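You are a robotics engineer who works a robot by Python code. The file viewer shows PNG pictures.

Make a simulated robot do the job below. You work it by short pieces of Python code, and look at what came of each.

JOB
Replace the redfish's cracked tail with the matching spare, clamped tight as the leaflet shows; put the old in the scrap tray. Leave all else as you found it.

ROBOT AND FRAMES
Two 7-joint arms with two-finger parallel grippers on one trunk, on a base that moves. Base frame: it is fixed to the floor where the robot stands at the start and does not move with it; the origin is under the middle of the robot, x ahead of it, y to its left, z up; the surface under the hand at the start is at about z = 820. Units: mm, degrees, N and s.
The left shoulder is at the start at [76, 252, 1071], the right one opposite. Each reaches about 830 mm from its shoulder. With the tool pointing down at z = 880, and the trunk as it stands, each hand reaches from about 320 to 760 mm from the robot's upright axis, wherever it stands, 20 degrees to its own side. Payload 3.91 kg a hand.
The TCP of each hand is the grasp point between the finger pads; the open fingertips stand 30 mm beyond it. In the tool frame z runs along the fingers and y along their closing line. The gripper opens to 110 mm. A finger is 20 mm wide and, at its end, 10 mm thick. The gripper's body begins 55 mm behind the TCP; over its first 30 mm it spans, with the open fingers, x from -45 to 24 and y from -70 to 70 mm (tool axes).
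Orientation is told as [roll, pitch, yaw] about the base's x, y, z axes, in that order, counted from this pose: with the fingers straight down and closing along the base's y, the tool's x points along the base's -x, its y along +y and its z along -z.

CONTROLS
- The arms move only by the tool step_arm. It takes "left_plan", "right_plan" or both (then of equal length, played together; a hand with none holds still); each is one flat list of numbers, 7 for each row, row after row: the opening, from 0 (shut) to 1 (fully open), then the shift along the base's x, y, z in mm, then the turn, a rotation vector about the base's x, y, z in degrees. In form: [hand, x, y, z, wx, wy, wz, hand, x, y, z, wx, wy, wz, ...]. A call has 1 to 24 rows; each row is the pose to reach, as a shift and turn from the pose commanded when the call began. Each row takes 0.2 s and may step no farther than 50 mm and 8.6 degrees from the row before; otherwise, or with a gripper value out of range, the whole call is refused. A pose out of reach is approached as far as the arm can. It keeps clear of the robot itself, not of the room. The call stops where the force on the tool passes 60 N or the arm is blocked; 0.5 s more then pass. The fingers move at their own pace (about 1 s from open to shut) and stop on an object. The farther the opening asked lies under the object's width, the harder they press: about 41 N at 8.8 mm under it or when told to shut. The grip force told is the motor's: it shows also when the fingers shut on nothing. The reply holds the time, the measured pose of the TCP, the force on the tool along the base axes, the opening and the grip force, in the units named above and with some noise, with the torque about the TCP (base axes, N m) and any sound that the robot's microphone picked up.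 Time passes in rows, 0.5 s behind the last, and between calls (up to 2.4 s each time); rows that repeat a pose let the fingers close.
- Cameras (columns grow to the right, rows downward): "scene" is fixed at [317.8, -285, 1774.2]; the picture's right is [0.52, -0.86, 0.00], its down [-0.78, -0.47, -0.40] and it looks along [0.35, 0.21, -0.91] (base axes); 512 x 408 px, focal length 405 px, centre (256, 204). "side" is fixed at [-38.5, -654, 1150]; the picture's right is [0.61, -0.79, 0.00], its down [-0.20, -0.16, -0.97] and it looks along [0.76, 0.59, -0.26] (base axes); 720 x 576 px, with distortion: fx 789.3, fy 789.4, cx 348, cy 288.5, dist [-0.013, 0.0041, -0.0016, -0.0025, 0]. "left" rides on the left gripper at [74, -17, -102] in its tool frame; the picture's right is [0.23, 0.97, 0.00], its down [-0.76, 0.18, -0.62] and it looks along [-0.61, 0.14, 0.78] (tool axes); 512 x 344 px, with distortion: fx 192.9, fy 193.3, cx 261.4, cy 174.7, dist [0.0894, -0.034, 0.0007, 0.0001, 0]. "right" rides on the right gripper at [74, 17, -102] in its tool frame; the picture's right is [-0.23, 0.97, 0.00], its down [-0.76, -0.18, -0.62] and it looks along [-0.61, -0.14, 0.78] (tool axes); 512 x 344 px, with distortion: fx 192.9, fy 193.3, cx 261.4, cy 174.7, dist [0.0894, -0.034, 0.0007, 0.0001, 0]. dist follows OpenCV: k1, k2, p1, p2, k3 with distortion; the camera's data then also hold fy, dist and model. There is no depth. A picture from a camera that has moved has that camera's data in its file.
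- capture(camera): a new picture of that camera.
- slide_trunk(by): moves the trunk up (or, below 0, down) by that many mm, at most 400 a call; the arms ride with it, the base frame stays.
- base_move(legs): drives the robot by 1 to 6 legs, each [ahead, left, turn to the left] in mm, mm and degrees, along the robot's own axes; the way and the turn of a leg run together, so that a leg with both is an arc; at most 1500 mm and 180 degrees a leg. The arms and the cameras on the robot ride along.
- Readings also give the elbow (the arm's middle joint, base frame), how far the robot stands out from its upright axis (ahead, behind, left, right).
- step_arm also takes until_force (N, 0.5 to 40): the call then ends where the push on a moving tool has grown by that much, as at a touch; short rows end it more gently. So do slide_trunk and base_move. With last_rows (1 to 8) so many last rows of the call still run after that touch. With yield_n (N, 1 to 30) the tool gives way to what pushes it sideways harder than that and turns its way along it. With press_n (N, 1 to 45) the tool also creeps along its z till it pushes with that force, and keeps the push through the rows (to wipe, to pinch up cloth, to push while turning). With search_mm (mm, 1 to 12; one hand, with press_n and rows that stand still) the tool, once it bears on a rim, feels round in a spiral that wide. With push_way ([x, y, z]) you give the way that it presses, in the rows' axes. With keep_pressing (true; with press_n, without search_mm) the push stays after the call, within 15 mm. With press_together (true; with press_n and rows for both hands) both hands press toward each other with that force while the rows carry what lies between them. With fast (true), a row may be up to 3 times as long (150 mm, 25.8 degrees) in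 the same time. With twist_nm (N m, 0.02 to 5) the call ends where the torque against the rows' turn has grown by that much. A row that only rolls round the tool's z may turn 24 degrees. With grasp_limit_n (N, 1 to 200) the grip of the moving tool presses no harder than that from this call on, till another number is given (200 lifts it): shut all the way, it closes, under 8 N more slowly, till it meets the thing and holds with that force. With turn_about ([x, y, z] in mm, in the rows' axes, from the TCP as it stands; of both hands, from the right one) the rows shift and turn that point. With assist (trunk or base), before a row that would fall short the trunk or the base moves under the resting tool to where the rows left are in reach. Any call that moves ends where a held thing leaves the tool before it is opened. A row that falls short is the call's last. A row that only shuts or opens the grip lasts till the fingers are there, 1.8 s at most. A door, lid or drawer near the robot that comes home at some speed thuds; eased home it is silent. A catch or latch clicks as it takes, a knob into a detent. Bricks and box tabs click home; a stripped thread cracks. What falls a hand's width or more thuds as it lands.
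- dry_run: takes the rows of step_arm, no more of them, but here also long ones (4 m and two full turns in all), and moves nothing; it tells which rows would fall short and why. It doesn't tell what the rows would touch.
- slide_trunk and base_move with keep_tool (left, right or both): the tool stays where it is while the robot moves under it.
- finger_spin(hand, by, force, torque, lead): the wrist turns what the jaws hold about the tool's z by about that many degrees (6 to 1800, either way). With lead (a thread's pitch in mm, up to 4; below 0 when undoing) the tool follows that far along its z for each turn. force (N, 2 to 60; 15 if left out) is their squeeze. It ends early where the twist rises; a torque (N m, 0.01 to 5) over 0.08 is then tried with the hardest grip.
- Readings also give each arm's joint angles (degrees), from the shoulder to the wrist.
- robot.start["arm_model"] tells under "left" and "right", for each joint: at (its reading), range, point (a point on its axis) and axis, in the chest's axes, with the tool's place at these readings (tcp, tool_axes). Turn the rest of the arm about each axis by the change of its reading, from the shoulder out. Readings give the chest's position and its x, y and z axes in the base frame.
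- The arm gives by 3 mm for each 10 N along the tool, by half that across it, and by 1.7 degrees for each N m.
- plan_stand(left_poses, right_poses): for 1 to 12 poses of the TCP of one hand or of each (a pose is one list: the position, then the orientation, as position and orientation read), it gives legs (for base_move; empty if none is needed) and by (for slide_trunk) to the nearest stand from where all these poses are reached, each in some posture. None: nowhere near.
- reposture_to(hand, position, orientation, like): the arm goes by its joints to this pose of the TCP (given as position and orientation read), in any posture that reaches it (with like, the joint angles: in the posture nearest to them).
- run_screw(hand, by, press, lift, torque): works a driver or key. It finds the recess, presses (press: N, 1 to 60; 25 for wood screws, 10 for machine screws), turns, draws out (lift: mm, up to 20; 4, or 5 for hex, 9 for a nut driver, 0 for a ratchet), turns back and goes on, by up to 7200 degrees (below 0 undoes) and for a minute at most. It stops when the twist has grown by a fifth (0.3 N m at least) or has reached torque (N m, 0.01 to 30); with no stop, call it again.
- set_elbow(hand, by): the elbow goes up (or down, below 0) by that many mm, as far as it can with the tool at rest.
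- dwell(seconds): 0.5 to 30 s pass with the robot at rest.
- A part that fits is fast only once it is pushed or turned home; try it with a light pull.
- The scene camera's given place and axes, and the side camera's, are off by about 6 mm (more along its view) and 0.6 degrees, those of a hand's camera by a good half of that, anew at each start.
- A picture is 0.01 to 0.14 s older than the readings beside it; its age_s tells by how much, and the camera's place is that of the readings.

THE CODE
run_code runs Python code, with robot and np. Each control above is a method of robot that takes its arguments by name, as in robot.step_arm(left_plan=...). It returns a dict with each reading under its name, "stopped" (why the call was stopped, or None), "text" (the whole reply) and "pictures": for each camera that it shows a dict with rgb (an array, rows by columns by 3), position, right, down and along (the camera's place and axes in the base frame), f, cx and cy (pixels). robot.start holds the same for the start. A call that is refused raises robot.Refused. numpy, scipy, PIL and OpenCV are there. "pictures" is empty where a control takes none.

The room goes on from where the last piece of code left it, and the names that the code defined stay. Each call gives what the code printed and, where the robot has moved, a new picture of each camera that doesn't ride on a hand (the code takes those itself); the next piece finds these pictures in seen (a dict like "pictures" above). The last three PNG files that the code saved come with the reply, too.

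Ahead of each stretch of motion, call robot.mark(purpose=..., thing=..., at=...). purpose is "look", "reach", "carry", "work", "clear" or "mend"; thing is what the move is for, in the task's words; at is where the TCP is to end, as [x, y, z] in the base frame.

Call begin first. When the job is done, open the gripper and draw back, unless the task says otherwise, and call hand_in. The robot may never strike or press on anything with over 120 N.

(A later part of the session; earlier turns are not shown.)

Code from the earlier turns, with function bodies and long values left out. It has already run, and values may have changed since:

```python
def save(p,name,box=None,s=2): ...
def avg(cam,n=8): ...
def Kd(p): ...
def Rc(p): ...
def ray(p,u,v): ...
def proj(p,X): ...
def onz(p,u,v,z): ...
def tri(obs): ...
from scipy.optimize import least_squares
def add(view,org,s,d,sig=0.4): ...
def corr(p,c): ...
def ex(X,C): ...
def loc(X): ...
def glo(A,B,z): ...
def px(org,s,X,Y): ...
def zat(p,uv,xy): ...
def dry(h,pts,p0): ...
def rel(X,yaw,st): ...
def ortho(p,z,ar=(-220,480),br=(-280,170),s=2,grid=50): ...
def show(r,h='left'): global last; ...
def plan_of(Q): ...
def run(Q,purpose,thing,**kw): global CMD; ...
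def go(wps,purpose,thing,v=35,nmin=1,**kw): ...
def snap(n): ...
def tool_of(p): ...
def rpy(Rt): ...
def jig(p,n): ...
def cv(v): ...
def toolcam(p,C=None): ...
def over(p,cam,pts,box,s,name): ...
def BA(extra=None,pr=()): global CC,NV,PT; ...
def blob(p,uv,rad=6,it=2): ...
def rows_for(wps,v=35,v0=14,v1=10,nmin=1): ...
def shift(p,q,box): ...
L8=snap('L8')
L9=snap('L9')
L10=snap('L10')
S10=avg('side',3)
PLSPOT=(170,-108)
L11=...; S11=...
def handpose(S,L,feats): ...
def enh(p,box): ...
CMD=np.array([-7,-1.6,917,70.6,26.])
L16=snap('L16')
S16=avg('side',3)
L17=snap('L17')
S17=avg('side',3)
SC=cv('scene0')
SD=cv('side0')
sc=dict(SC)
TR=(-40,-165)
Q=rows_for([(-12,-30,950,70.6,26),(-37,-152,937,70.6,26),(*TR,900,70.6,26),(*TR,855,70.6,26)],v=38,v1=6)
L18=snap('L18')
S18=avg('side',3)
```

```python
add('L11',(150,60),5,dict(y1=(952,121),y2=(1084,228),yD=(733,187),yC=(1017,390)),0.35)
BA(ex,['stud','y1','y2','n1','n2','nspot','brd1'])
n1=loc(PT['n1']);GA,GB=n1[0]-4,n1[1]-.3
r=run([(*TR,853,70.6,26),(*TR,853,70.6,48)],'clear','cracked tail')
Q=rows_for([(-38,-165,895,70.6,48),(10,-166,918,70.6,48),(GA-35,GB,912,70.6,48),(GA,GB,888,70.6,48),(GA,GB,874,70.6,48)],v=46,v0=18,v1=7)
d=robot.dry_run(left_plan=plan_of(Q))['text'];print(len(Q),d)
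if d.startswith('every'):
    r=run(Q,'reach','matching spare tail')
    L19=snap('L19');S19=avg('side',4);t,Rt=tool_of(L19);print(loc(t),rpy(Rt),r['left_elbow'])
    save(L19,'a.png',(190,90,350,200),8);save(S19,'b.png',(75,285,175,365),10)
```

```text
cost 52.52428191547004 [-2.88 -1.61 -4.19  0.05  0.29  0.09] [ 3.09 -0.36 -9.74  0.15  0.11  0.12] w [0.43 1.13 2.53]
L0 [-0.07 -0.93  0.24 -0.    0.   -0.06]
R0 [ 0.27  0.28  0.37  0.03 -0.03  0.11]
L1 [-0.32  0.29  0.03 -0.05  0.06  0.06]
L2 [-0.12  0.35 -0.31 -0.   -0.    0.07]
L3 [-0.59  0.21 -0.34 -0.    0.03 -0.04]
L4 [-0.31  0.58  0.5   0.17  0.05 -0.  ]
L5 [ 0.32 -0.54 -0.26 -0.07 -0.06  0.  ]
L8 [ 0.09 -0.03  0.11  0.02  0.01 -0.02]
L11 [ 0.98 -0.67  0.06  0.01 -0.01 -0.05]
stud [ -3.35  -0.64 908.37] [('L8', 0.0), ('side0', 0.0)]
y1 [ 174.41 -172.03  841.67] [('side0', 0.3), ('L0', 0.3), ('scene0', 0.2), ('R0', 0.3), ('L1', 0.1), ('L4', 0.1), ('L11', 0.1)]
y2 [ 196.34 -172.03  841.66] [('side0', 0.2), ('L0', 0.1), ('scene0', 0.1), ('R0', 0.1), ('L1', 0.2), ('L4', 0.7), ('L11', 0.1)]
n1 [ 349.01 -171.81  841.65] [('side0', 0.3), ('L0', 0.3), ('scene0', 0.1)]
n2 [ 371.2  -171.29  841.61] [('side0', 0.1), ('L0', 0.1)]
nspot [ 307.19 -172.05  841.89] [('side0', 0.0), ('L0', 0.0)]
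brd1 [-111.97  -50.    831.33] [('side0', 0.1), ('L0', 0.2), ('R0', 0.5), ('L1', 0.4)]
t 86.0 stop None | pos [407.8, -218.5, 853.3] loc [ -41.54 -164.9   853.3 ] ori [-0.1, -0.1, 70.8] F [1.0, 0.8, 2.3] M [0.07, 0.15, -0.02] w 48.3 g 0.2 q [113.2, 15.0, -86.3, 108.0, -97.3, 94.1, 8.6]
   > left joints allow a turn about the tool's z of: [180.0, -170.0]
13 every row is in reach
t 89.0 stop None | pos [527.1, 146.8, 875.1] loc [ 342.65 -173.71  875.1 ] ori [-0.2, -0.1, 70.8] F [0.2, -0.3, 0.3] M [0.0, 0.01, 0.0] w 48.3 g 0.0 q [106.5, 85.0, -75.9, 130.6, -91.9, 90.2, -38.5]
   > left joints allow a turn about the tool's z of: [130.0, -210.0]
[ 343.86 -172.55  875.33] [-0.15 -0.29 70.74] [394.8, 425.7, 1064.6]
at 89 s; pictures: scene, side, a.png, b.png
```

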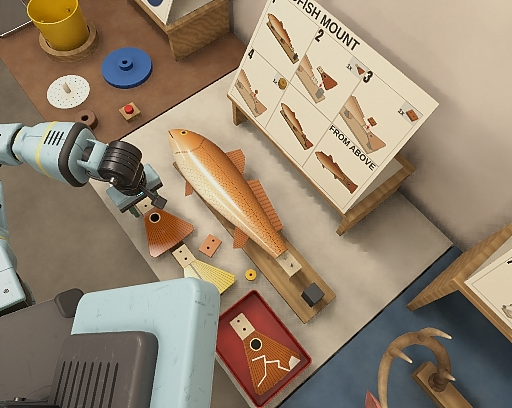

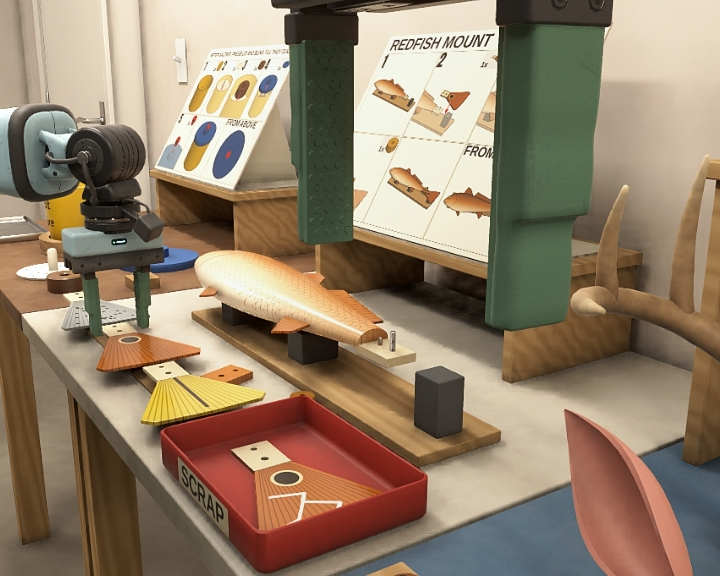

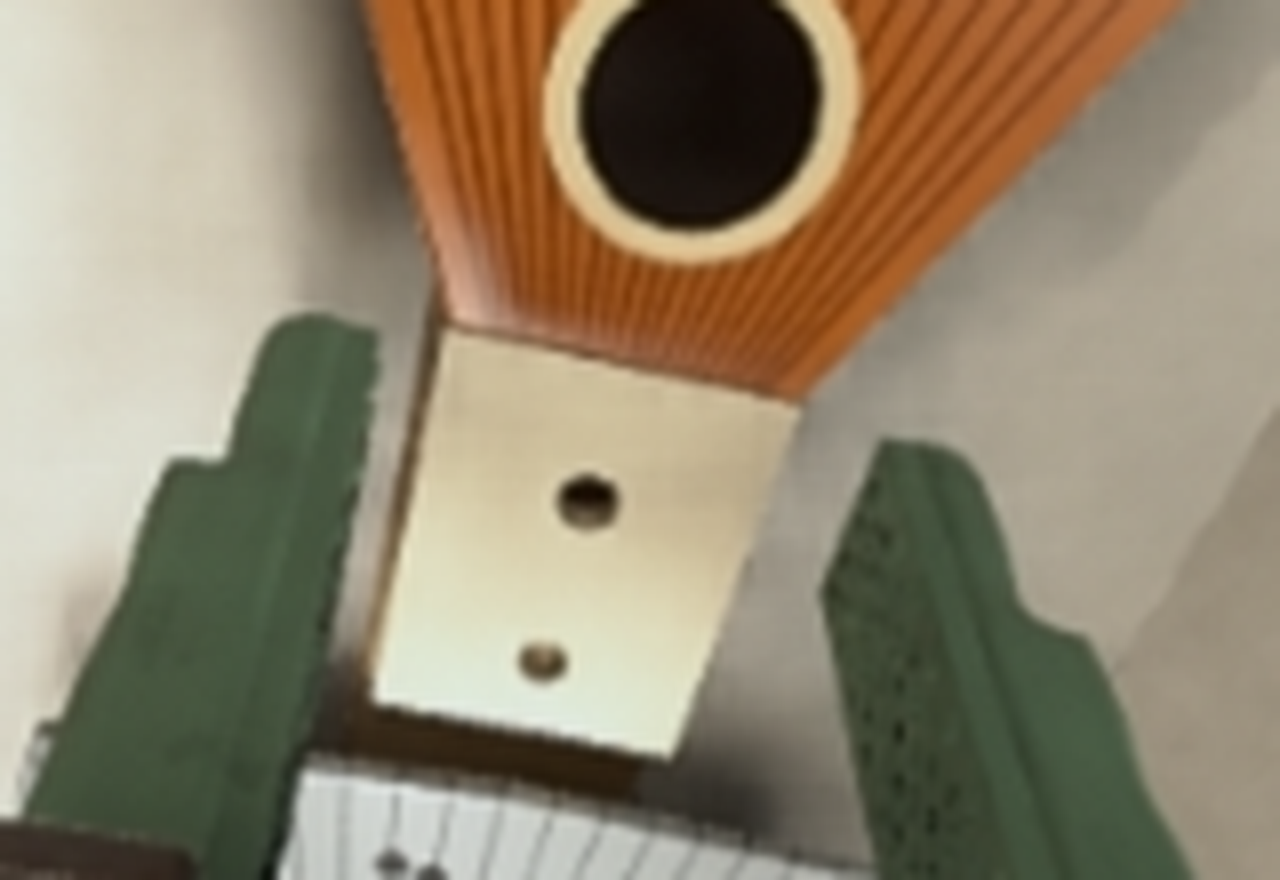

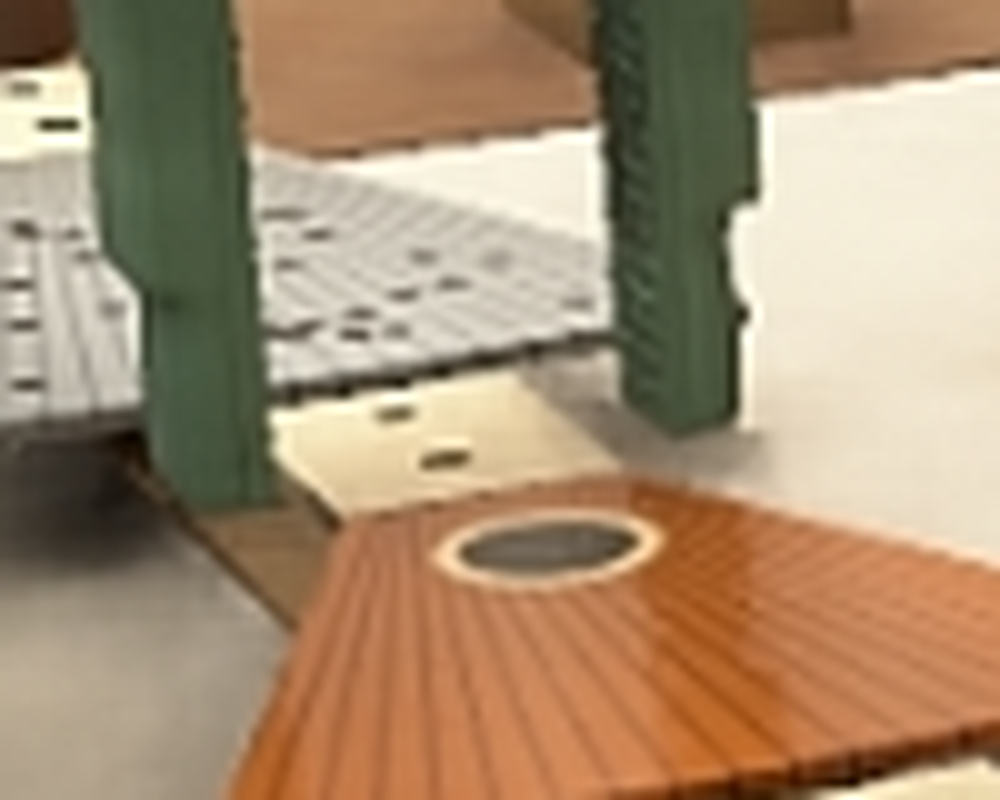

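```python
TC=toolcam(L8)
from scipy.ndimage import map_coordinates
def samp(p,X,ch=None):
    uv=proj(TC,X);g=p['rgb'].astype(float);g=g.mean(2) if ch is None else g[...,ch]
    return map_coordinates(g,[uv[:,1],uv[:,0]],order=3)
def circ(p,c,rad,z,w=1.6):
    c=np.array(c,float)
    for it in range(3):
        an=np.radians(np.arange(0,360,10));rs=np.linspace(rad-w,rad+w,41)
        X=np.array([[c[0]+q*np.cos(t),c[1]+q*np.sin(t),z] for t in an for q in rs]);I=samp(p,X).reshape(len(an),-1)
        G=np.clip(np.diff(I,axis=1),0,None)**3;rr=(G*((rs[1:]+rs[:-1])/2)).sum(1)/(G.sum(1)+1e-9)
        E=c+np.c_[rr*np.cos(an),rr*np.sin(an)]
        o=least_squares(lambda x:np.linalg.norm(E-x[:2],axis=1)-x[2],[*c,rad],loss='soft_l1',f_scale=.1);c=o.x[:2];rad=o.x[2]
    return o.x
def tailfit(p,z,h1):
    h1=onz(TC,*h1,z)[:2];A=circ(p,h1,3.3,z);B=circ(p,A[:2]+[-22,0],2.7,z);C=circ(p,A[:2]+[41.5,0],10.5,z,2)
    print(z,'h1',A,'h2',B,'spot',C,'d',np.linalg.norm(A[:2]-B[:2]).round(2),np.linalg.norm(C[:2]-B[:2]).round(2),'ang',np.degrees(np.arctan2(*(C-B)[[1,0]])).round(2));return A,B,C
REF=tailfit(L17,27.4,px((190,90),8,605,518))
tailfit(L18,27.4,px((190,90),8,605,518))
for z in (32,33,34): tailfit(L19,z,px((190,90),8,588,501))
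for p,z,us in [(L17,27.4,[(458,338),(826,418),(685,777),(402,728)]),(L19,33,[(446,327),(803,404),(672,760),(369,703)])]:
    print(np.array([onz(TC,*px((190,90),8,*u),z)[:2] for u in us]).ravel())
```

```text
27.4 h1 [-4.37  0.28  3.38] h2 [-26.23  -0.13   2.72] spot [36.63  0.78 10.71] d 21.87 62.87 ang 0.84
27.4 h1 [-4.41  0.38  3.23] h2 [-26.24  -0.11   2.73] spot [36.64  0.78 10.71] d 21.83 62.89 ang 0.81
32 h1 [-5.71 -1.07  3.19] h2 [-27.04  -1.16   2.68] spot [34.97 -0.79 10.57] d 21.33 62.02 ang 0.35
33 h1 [-6.32 -0.92  3.22] h2 [-27.81  -1.02   2.7 ] spot [34.67 -0.64 10.65] d 21.48 62.47 ang 0.35
34 h1 [-6.93 -0.77  3.24] h2 [-28.57  -0.87   2.72] spot [34.36 -0.49 10.72] d 21.64 62.93 ang 0.35
[ 11.71 -17.56  11.59  18.2  -35.95  17.56 -36.16 -15.18]
[  9.78 -18.74   9.77  17.14 -38.51  16.97 -38.12 -19.22]
at 89 s; pictures: none, as the robot has not moved
```

```python
G=np.array([GA+2.3,GB+0.9,874-6.8,70.6])
r=run([(G[0]-.3,G[1],G[2]+2,70.6,44),(*G,41)],'reach','matching spare tail')
L20=snap('L20')
def findz(p,h,z0=27.4):
    A,B,C=tailfit(p,z0,h);d=np.linalg.norm(C[:2]-B[:2]);cz=TC['position'][2]
    z=cz+(z0-cz)*(.6*62.88/d+.4*10.71/C[2]);return z,tailfit(p,round(z,2),h)
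z,F20=findz(L20,px((190,90),8,605,518))
print(loc(tool_of(L20)[0]))
save(L20,'a.png',(190,90,350,200),8)
```

```text
t 89.7 stop None | pos [531.5, 151.7, 867.1] loc [ 348.73 -171.19  867.1 ] ori [-0.1, -0.2, 70.8] F [-0.2, -0.2, 0.2] M [-0.02, -0.02, 0.0] w 41.3 g 0.1 q [105.5, 85.2, -76.5, 130.1, -92.9, 89.1, -39.2]
   > left joints allow a turn about the tool's z of: [130.0, -210.0]
27.4 h1 [-4.33  0.46  3.33] h2 [-26.16   0.22   2.8 ] spot [37.23  0.84 10.85] d 21.83 63.39 ang 0.56
26.09 h1 [-3.52  0.24  3.3 ] h2 [-25.13   0.01   2.78] spot [37.63  0.62 10.74] d 21.61 62.76 ang 0.56
[ 347.77 -171.42  867.6 ]
at 90 s; pictures: scene, side, a.png
```

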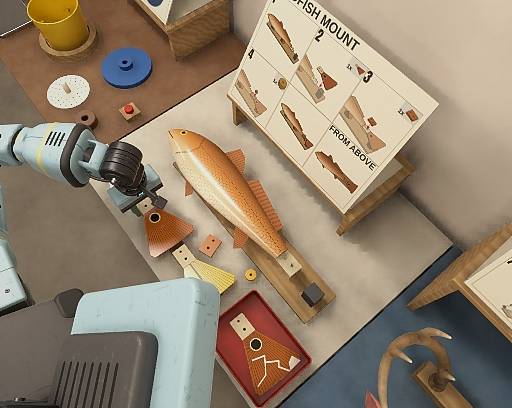

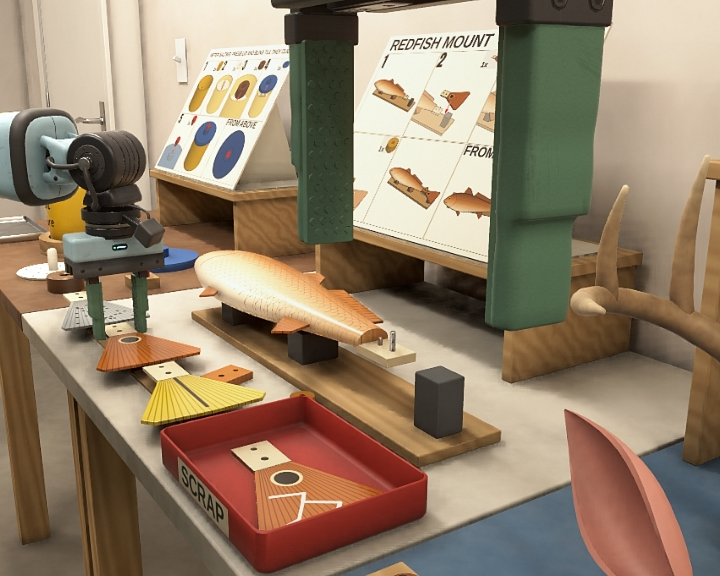

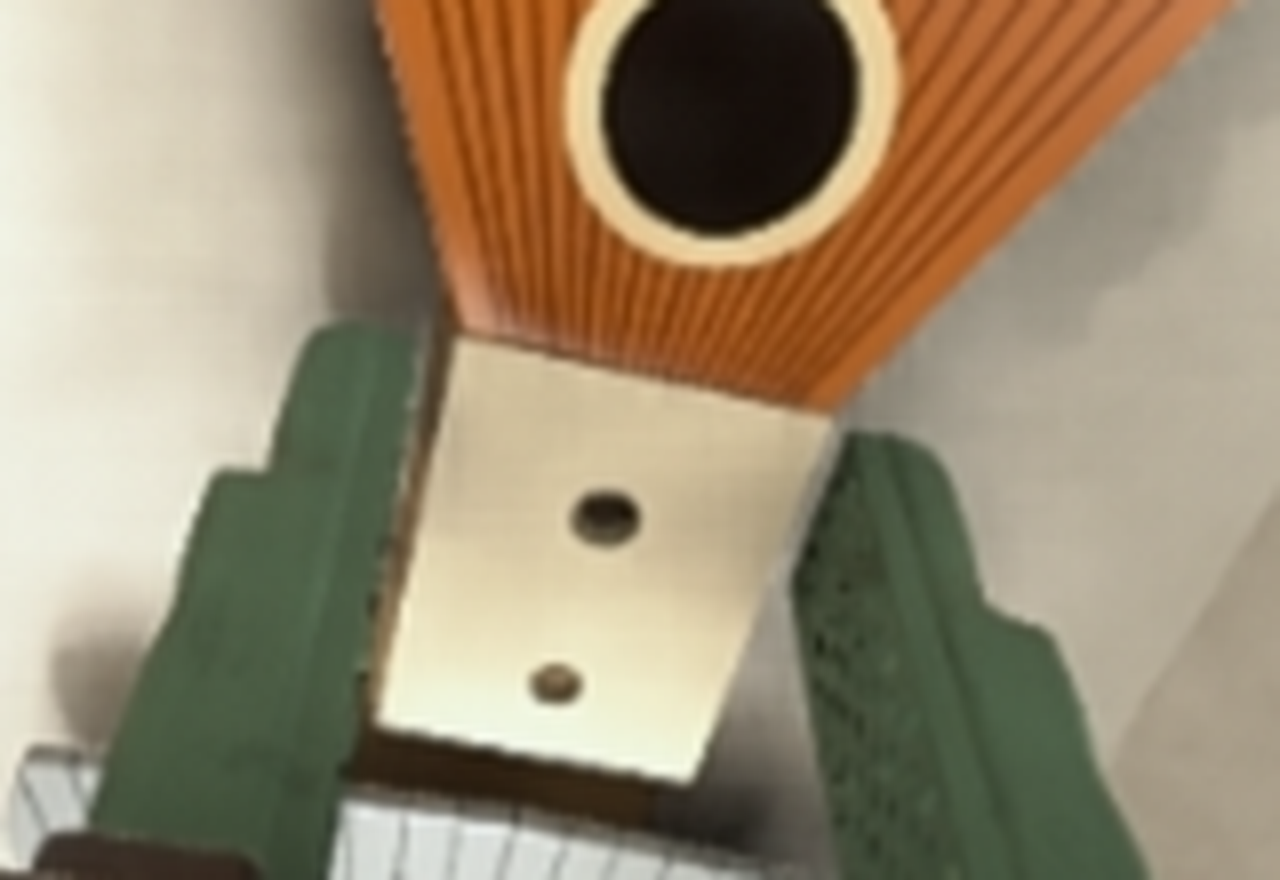

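```python
r=run([(G[0],G[1],G[2]+.5,70.6,26)],'reach','matching spare tail')
r=run([(G[0],G[1],G[2]+z,70.6,26) for z in (4,9,14)],'carry','matching spare tail',until_force=10)
L21=snap('L21');z,F21=findz(L21,px((190,90),8,605,518))
if not r['stopped'] and r['left_gripper_width']>34 and abs(z-26.5)<2:
    Q=rows_for([(G[0]-12,G[1],905,70.6,26),(130,-112,954,70.6,26),(12,-12,956,70.6,26),(-6.1,-1.6,950,70.6,26),(-6.1,-1.6,943,70.6,26)],v=40,v1=5)
    d=robot.dry_run(left_plan=plan_of(Q))['text'];print(len(Q),d)
    if d.startswith('every'):
        r=run(Q,'carry','matching spare tail')
L22=snap('L22');S22=avg('side',4);z,F22=findz(L22,px((190,90),8,605,518))
for p in (L16,L17,L22): t,Rt=tool_of(p);print(loc(t),rpy(Rt))
save(L22,'a.png',(190,90,350,200),8)
save(np.vstack([S17['rgb'][290:410,340:540],S22['rgb'][290:410,340:540]]),'b.png',None,5)
save(np.vstack([L17['rgb'][:240],L22['rgb'][:240]]),'c.png',None,2.3)
```

```text
t 90.3 stop None | pos [529.8, 150.4, 867.0] loc [ 346.94 -172.36  867.  ] ori [-0.1, -0.2, 70.8] F [0.0, 0.0, 0.4] M [0.03, -0.01, -0.01] w 35.7 g 36.8 q [105.6, 85.0, -76.4, 130.0, -92.8, 89.3, -39.1]
   > left joints allow a turn about the tool's z of: [130.0, -210.0]
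t 91.4 stop None | pos [531.1, 149.9, 880.8] loc [ 346.9  -170.97  880.8 ] ori [-0.1, -0.2, 70.8] F [-0.6, 0.4, -0.9] M [-0.02, 0.01, -0.02] w 35.7 g 36.8 q [106.7, 85.0, -74.9, 130.0, -91.0, 91.3, -39.2]
   > left joints allow a turn about the tool's z of: [130.0, -210.0]
27.4 h1 [-4.14  0.36  3.42] h2 [-26.05   0.03   2.74] spot [37.21  0.95 10.78] d 21.91 63.26 ang 0.83
26.56 h1 [-3.62  0.22  3.4 ] h2 [-25.39  -0.11   2.72] spot [37.46  0.81 10.71] d 21.77 62.86 ang 0.83
14 every row is in reach
t 94.5 stop None | pos [574.2, -238.7, 941.6] loc [ -5.32  -1.24 941.6 ] ori [-0.1, -0.4, 70.9] F [0.2, -0.3, 0.4] M [0.04, 0.0, -0.01] w 35.7 g 37.1 q [122.4, 14.0, -80.4, 75.6, -91.9, 100.0, -22.5]
   > left joints allow a turn about the tool's z of: [150.0, -190.0]
27.4 h1 [-4.11  0.35  3.44] h2 [-26.08   0.07   2.75] spot [37.24  0.95 10.78] d 21.97 63.32 ang 0.8
26.51 h1 [-3.56  0.21  3.42] h2 [-25.38  -0.07   2.73] spot [37.51  0.8  10.71] d 21.83 62.89 ang 0.8
[ -6.62  -1.55 919.91] [-0.07 -0.26 70.87]
[ -5.67  -1.51 944.76] [-0.04 -0.37 70.77]
[ -5.42  -0.26 943.59] [-0.04 -0.39 70.73]
at 94 s; pictures: scene, side, a.png, b.png, c.png
```

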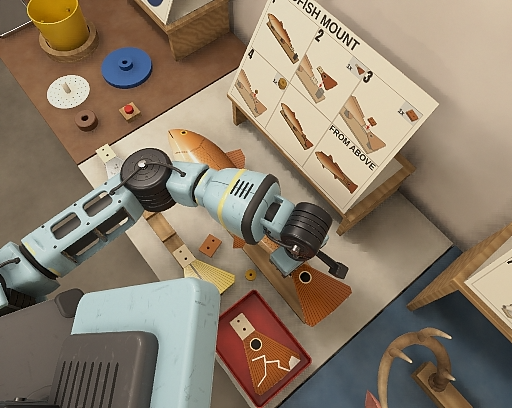

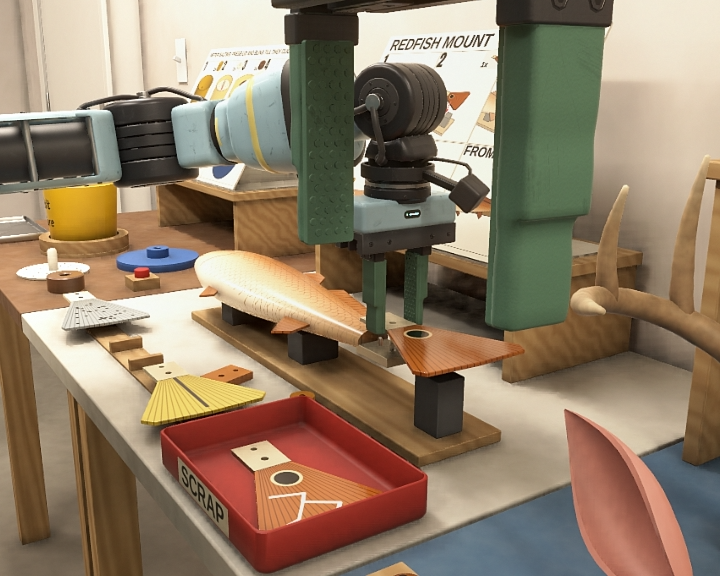

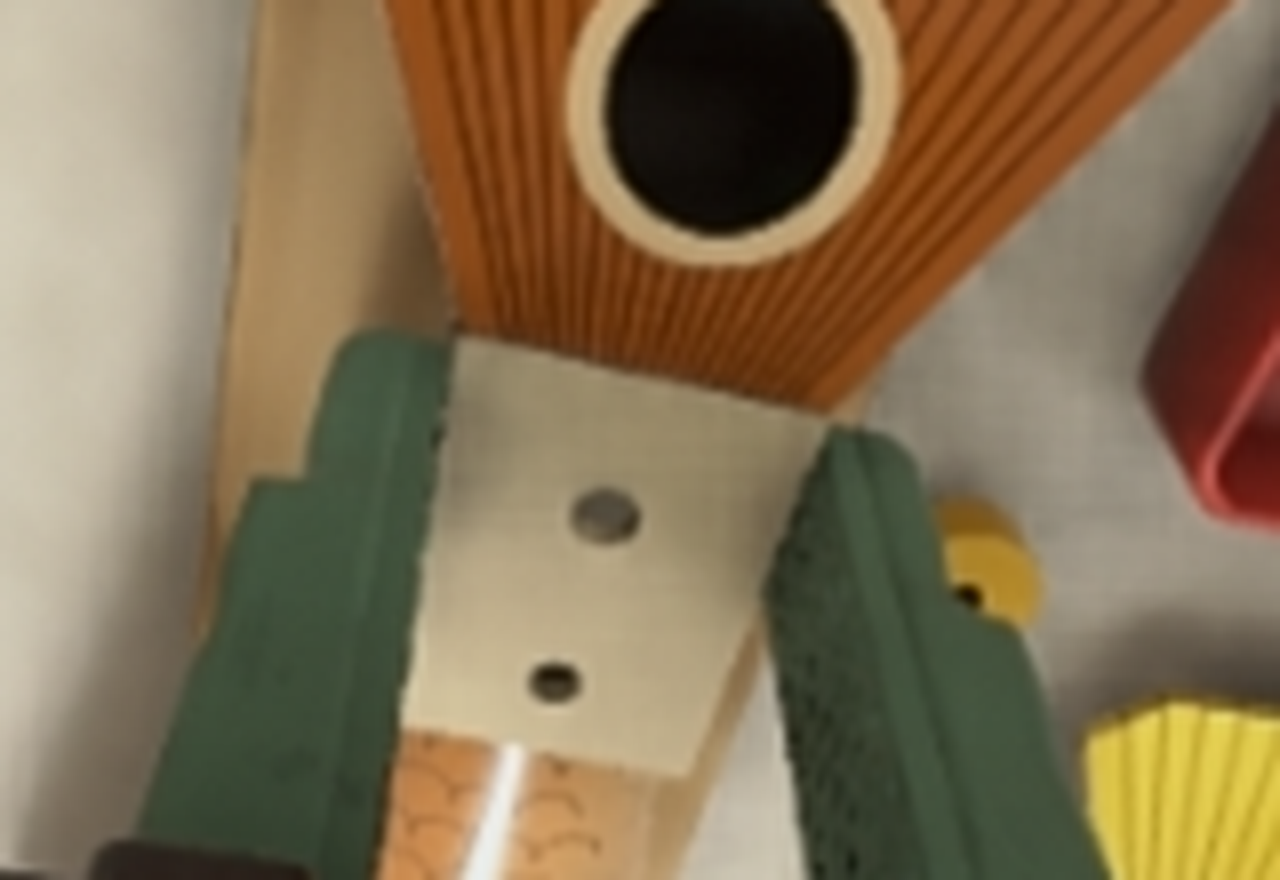

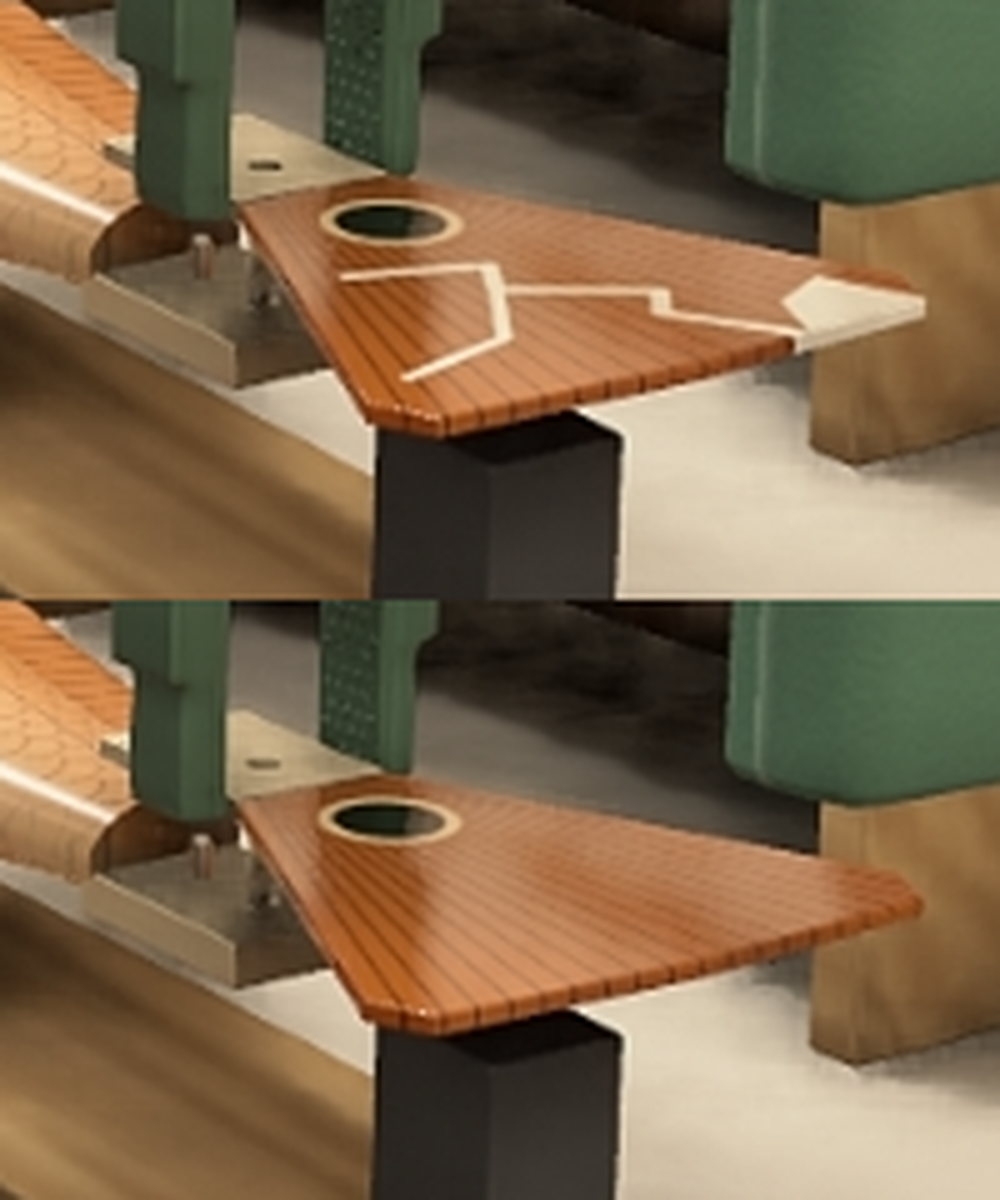

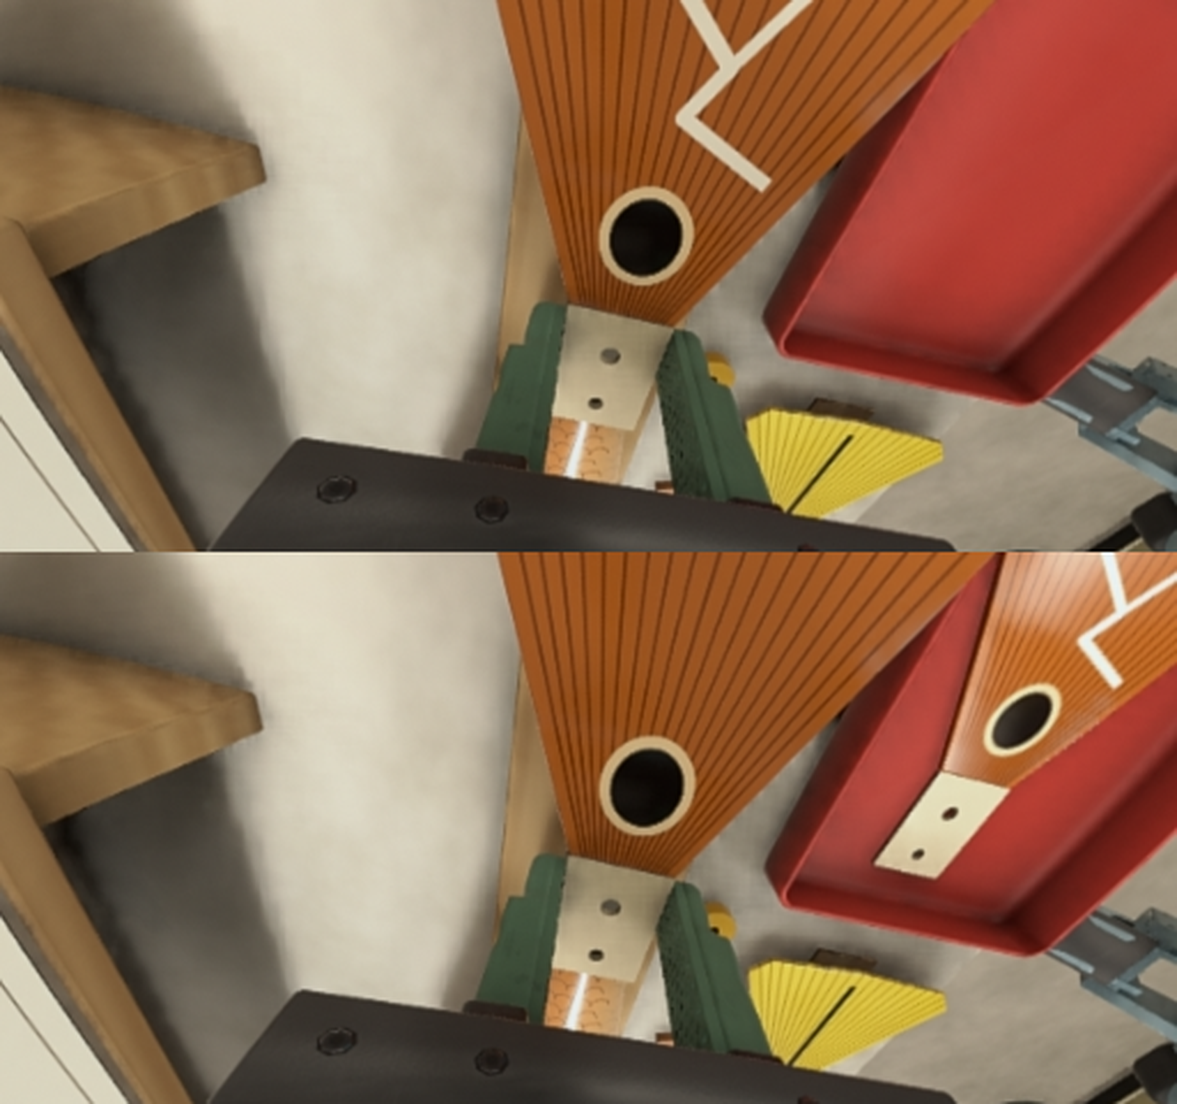

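```python
r=run([(-6.3,-1.6,z,70.6,26) for z in (940,937,934,930,926,923,920,918,916)],'carry','matching spare tail, onto stud and pin',until_force=7)
L23=snap('L23');S23=avg('side',4)
t,Rt=tool_of(L23);print(loc(t),rpy(Rt),shift(S16,S23,(402,350,436,367)))
save(L23,'a.png',(190,90,350,200),8)
save(np.vstack([S16['rgb'][290:410,340:540],S23['rgb'][290:410,340:540]]),'b.png',None,5)
```

```text
t 96.6 stop None | pos [573.5, -240.1, 917.7] loc [ -6.87  -1.43 917.7 ] ori [-0.1, -0.4, 70.9] F [1.4, 1.1, 3.8] M [0.07, 0.03, -0.04] w 35.7 g 36.5 q [120.2, 14.1, -81.5, 76.1, -93.5, 97.8, -22.3]
   > left joints allow a turn about the tool's z of: [150.0, -200.0]
[ -7.49  -1.01 919.7 ] [-0.09 -0.33 70.83] (array([ 0.21, -0.6 ]), 0.971)
at 97 s; pictures: scene, side, a.png, b.png
```

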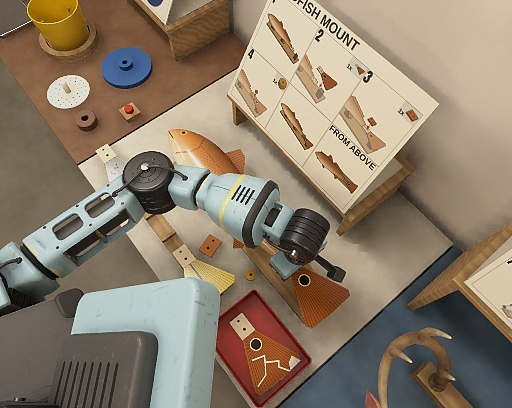

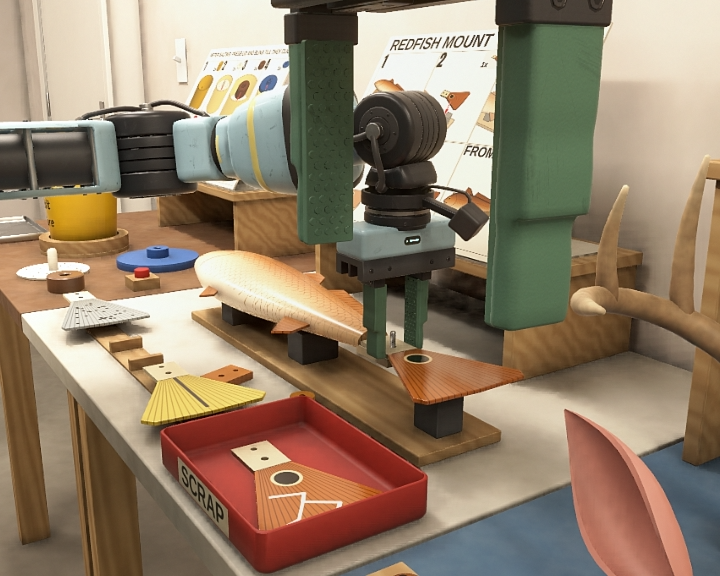

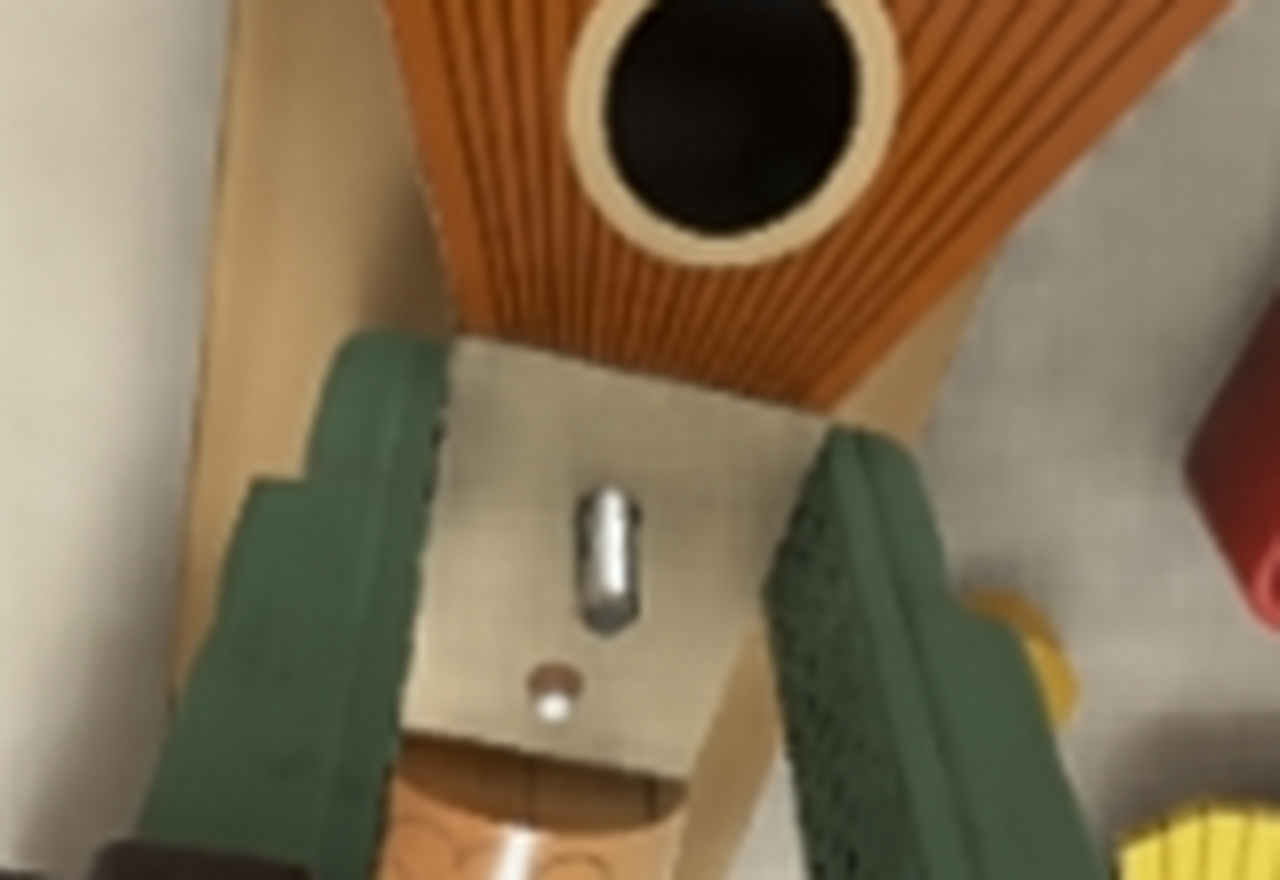

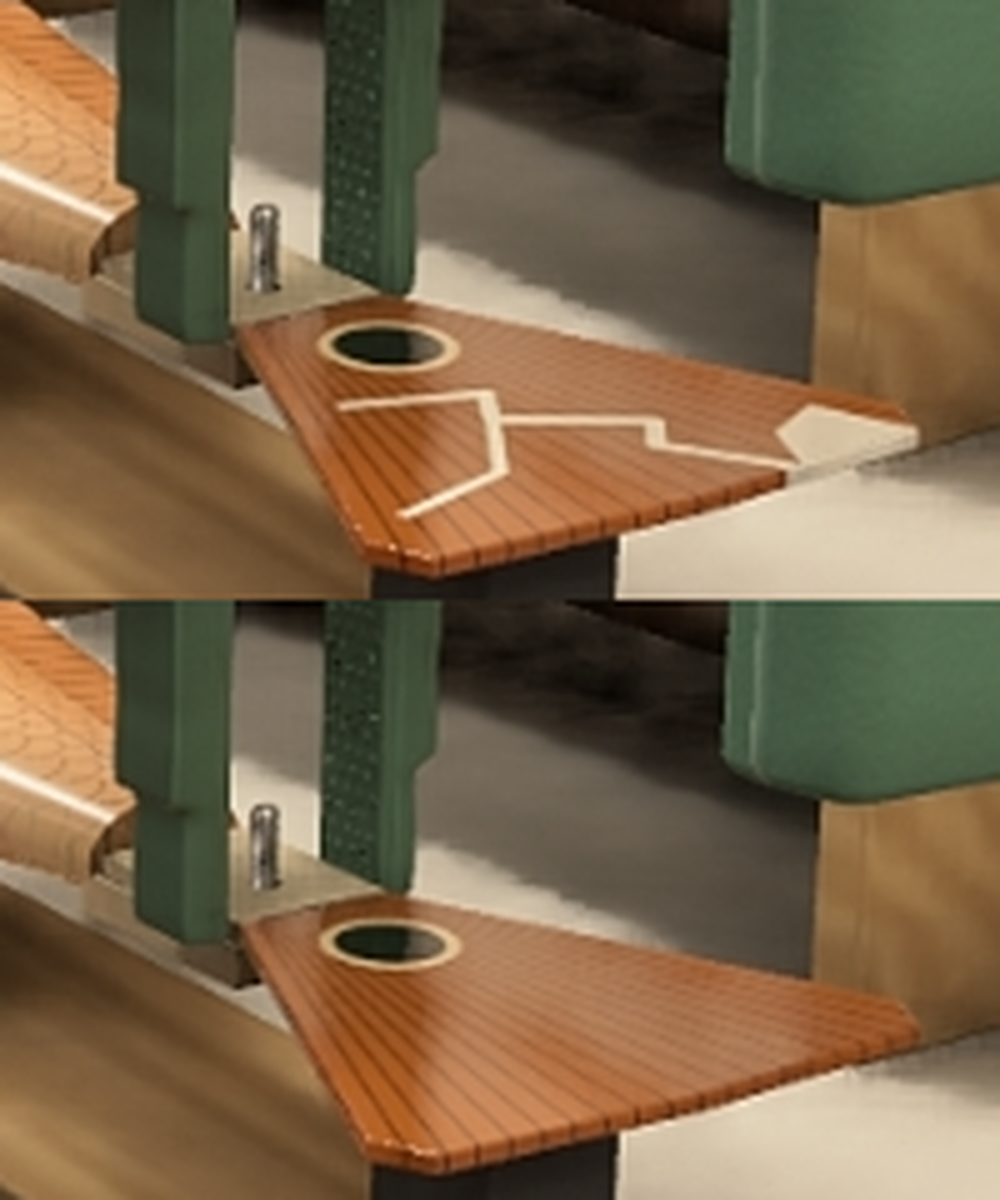

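```python
r=run([(-6.3,-1.6,916.5,70.6,47)],'clear','matching spare tail')
Q=rows_for([(-5,-1.6,944,70.6,47),(30,-26,956,54,47),(150,-104,946,12,47),(*PLSPOT,905,0,47),(*PLSPOT,852.3,0,47)],v=42,v1=6);print(len(Q))
r=run(Q,'reach','clamp plate')
L24=snap('L24');S24=avg('side',4)
t,Rt=tool_of(L24);print(loc(t),rpy(Rt),'tail vs old',shift(S11,S24,(402,350,436,367)),shift(S11,S24,(352,325,412,367)))
def platefit(p,z=24):
    A=circ(p,blobxy(p,(6.8,.3),z),3.3,z);B=circ(p,blobxy(p,A[:2]+[-22,0],z),2.7,z);print('h1',A,'h2',B);return A,B
def blobxy(p,xy,z): return onz(TC,*blob(p,proj(TC,[*xy,z])[0],8)[0],z)[:2]
for p in (L10,L11,L24): platefit(p)
save(L24,'a.png',(150,60,390,220),5)
save(np.vstack([S11['rgb'][290:410,340:540],S24['rgb'][290:410,340:540]]),'b.png',None,5)
```

```text
t 97.8 stop None | pos [573.6, -240.3, 916.3] loc [ -7.03  -1.27 916.3 ] ori [-0.1, -0.4, 70.9] F [0.1, -0.1, 0.2] M [-0.01, -0.02, -0.02] w 47.3 g 0.1 q [120.1, 14.1, -81.6, 76.1, -93.6, 97.7, -22.4]
   > left joints allow a turn about the tool's z of: [150.0, -200.0]
14
t 100.9 stop None | pos [529.5, -38.0, 850.7] loc [ 169.14 -110.06  850.7 ] ori [0.1, -0.1, 0.3] F [-0.1, -0.1, 0.3] M [0.02, 0.01, 0.0] w 47.3 g 0.0 q [112.9, 50.5, -85.1, 118.7, -95.9, 91.0, -86.6]
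   > left joints allow a turn about the tool's z of: [80.0, -260.0]
[ 168.86 -108.4   852.08] [-0.04 -0.3   0.2 ] tail vs old (array([0.4 , 0.14]), 0.991) (array([0.16, 0.07]), 0.994)
h1 [6.16 0.39 2.95] h2 [-15.12   0.09   2.82]
h1 [6.6  0.2  3.28] h2 [-15.16   0.08   2.85]
h1 [4.48 0.44 3.36] h2 [-17.2    0.25   2.86]
at 101 s; pictures: scene, side, a.png, b.png
```

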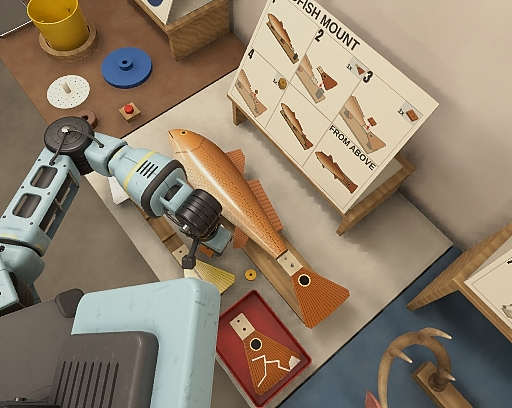

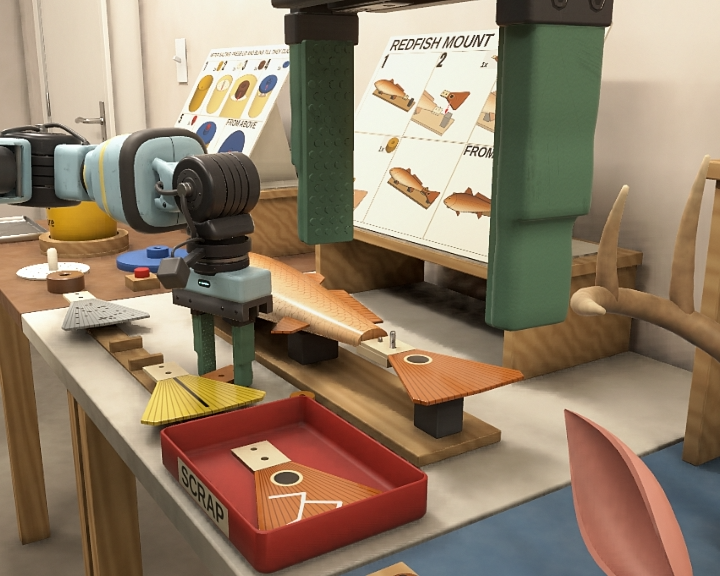

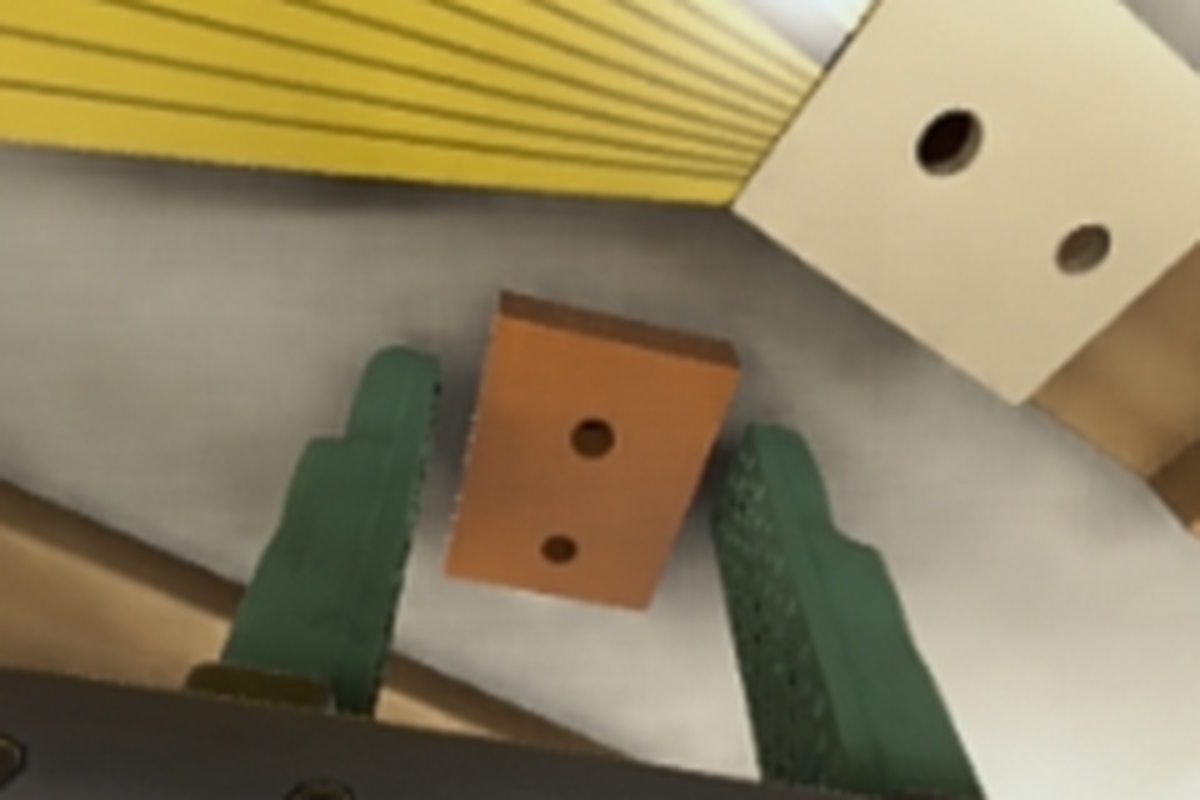

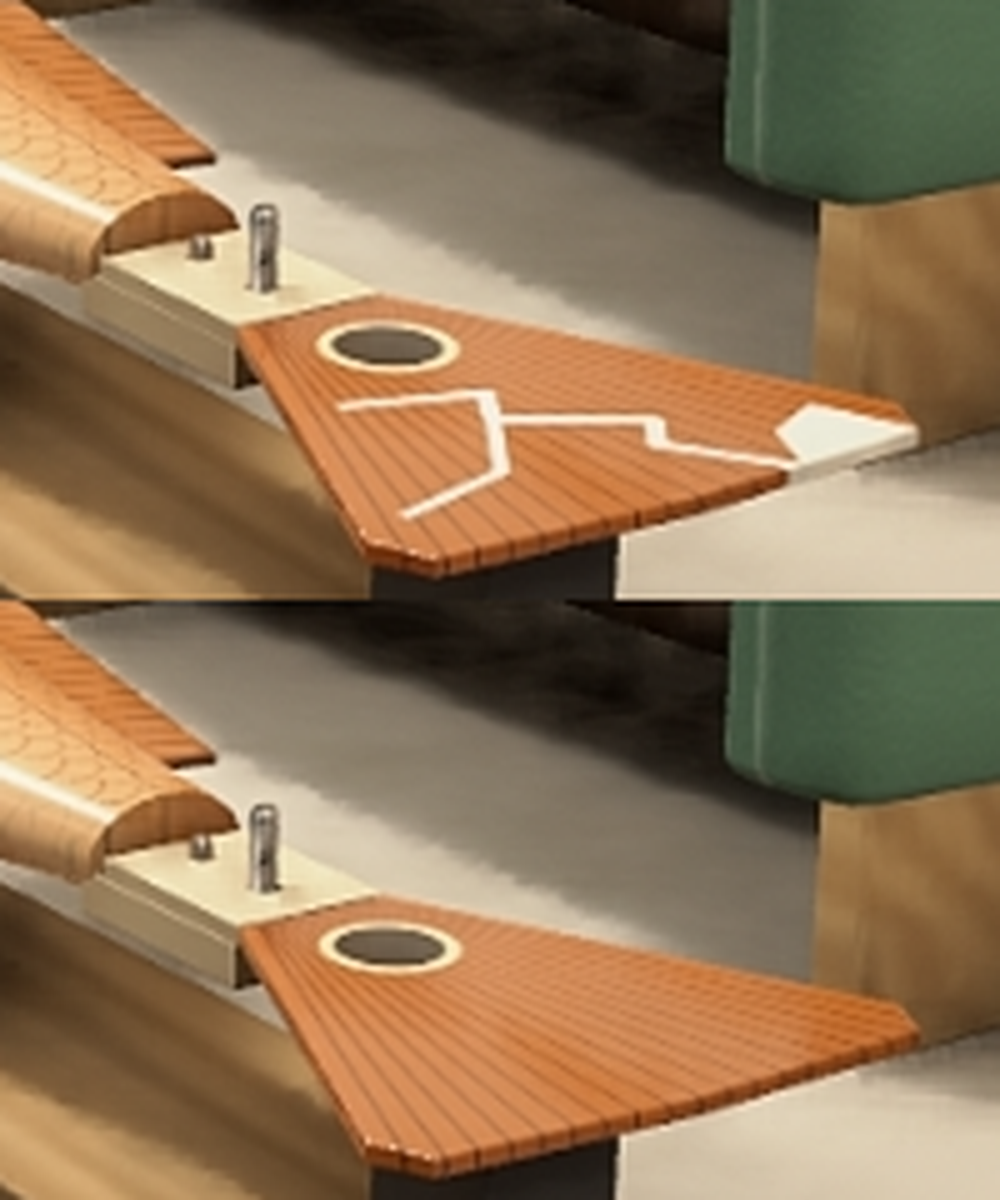

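```python
r=run([(*PLSPOT,852.3,0,26)],'reach','clamp plate')
if r['left_gripper_width']>33:
    Q=rows_for([(*PLSPOT,905,0,26),(150,-104,948,12,26),(32,-30,959,54,26),(2.9,-1.4,953,70.6,26),(2.9,-1.4,947.5,70.6,26)],v=42,v1=5);print(len(Q))
    r=run(Q,'carry','clamp plate')
L25=snap('L25');S25=avg('side',4)
for p in (L9,L10,L25): t,Rt=tool_of(p);print(loc(t),rpy(Rt))
platefit(L25)
print('hand',shift(S10,S25,(335,200,448,247)),'plate',shift(S10,S25,(381,308,419,328)))
save(np.hstack([L10['rgb'][90:200,215:345],L25['rgb'][90:200,215:345]]),'a.png',None,5.5)
save(np.vstack([S10['rgb'][295:365,345:435],S25['rgb'][295:365,345:435]]),'b.png',None,9)
```

```text
t 101.5 stop None | pos [529.4, -38.1, 851.0] loc [ 169.01 -110.12  851.  ] ori [0.1, -0.1, 0.2] F [-0.5, 0.2, 0.3] M [-0.02, 0.0, -0.02] w 35.2 g 36.2 q [112.9, 50.5, -85.1, 118.7, -95.9, 91.0, -86.6]
   > left joints allow a turn about the tool's z of: [80.0, -260.0]
13
t 104.6 stop None | pos [577.9, -231.4, 948.3] loc [  2.79  -0.17 948.3 ] ori [-0.1, -0.3, 70.9] F [0.3, 0.3, -0.5] M [0.0, 0.02, -0.02] w 35.2 g 36.1 q [124.3, 15.5, -82.9, 76.4, -89.4, 98.5, -22.8]
   > left joints allow a turn about the tool's z of: [140.0, -190.0]
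[  3.19  -1.38 924.64] [-0.1  -0.29 70.68]
[  2.86  -2.38 951.83] [-0.04 -0.34 70.67]
[  3.09  -0.88 948.45] [-0.07 -0.28 70.84]
h1 [4.04 0.38 3.02] h2 [-17.08   0.08   2.77]
hand (array([1.98, 2.52]), 0.96) plate (array([0.97, 1.8 ]), 0.948)
at 105 s; pictures: scene, side, a.png, b.png
```

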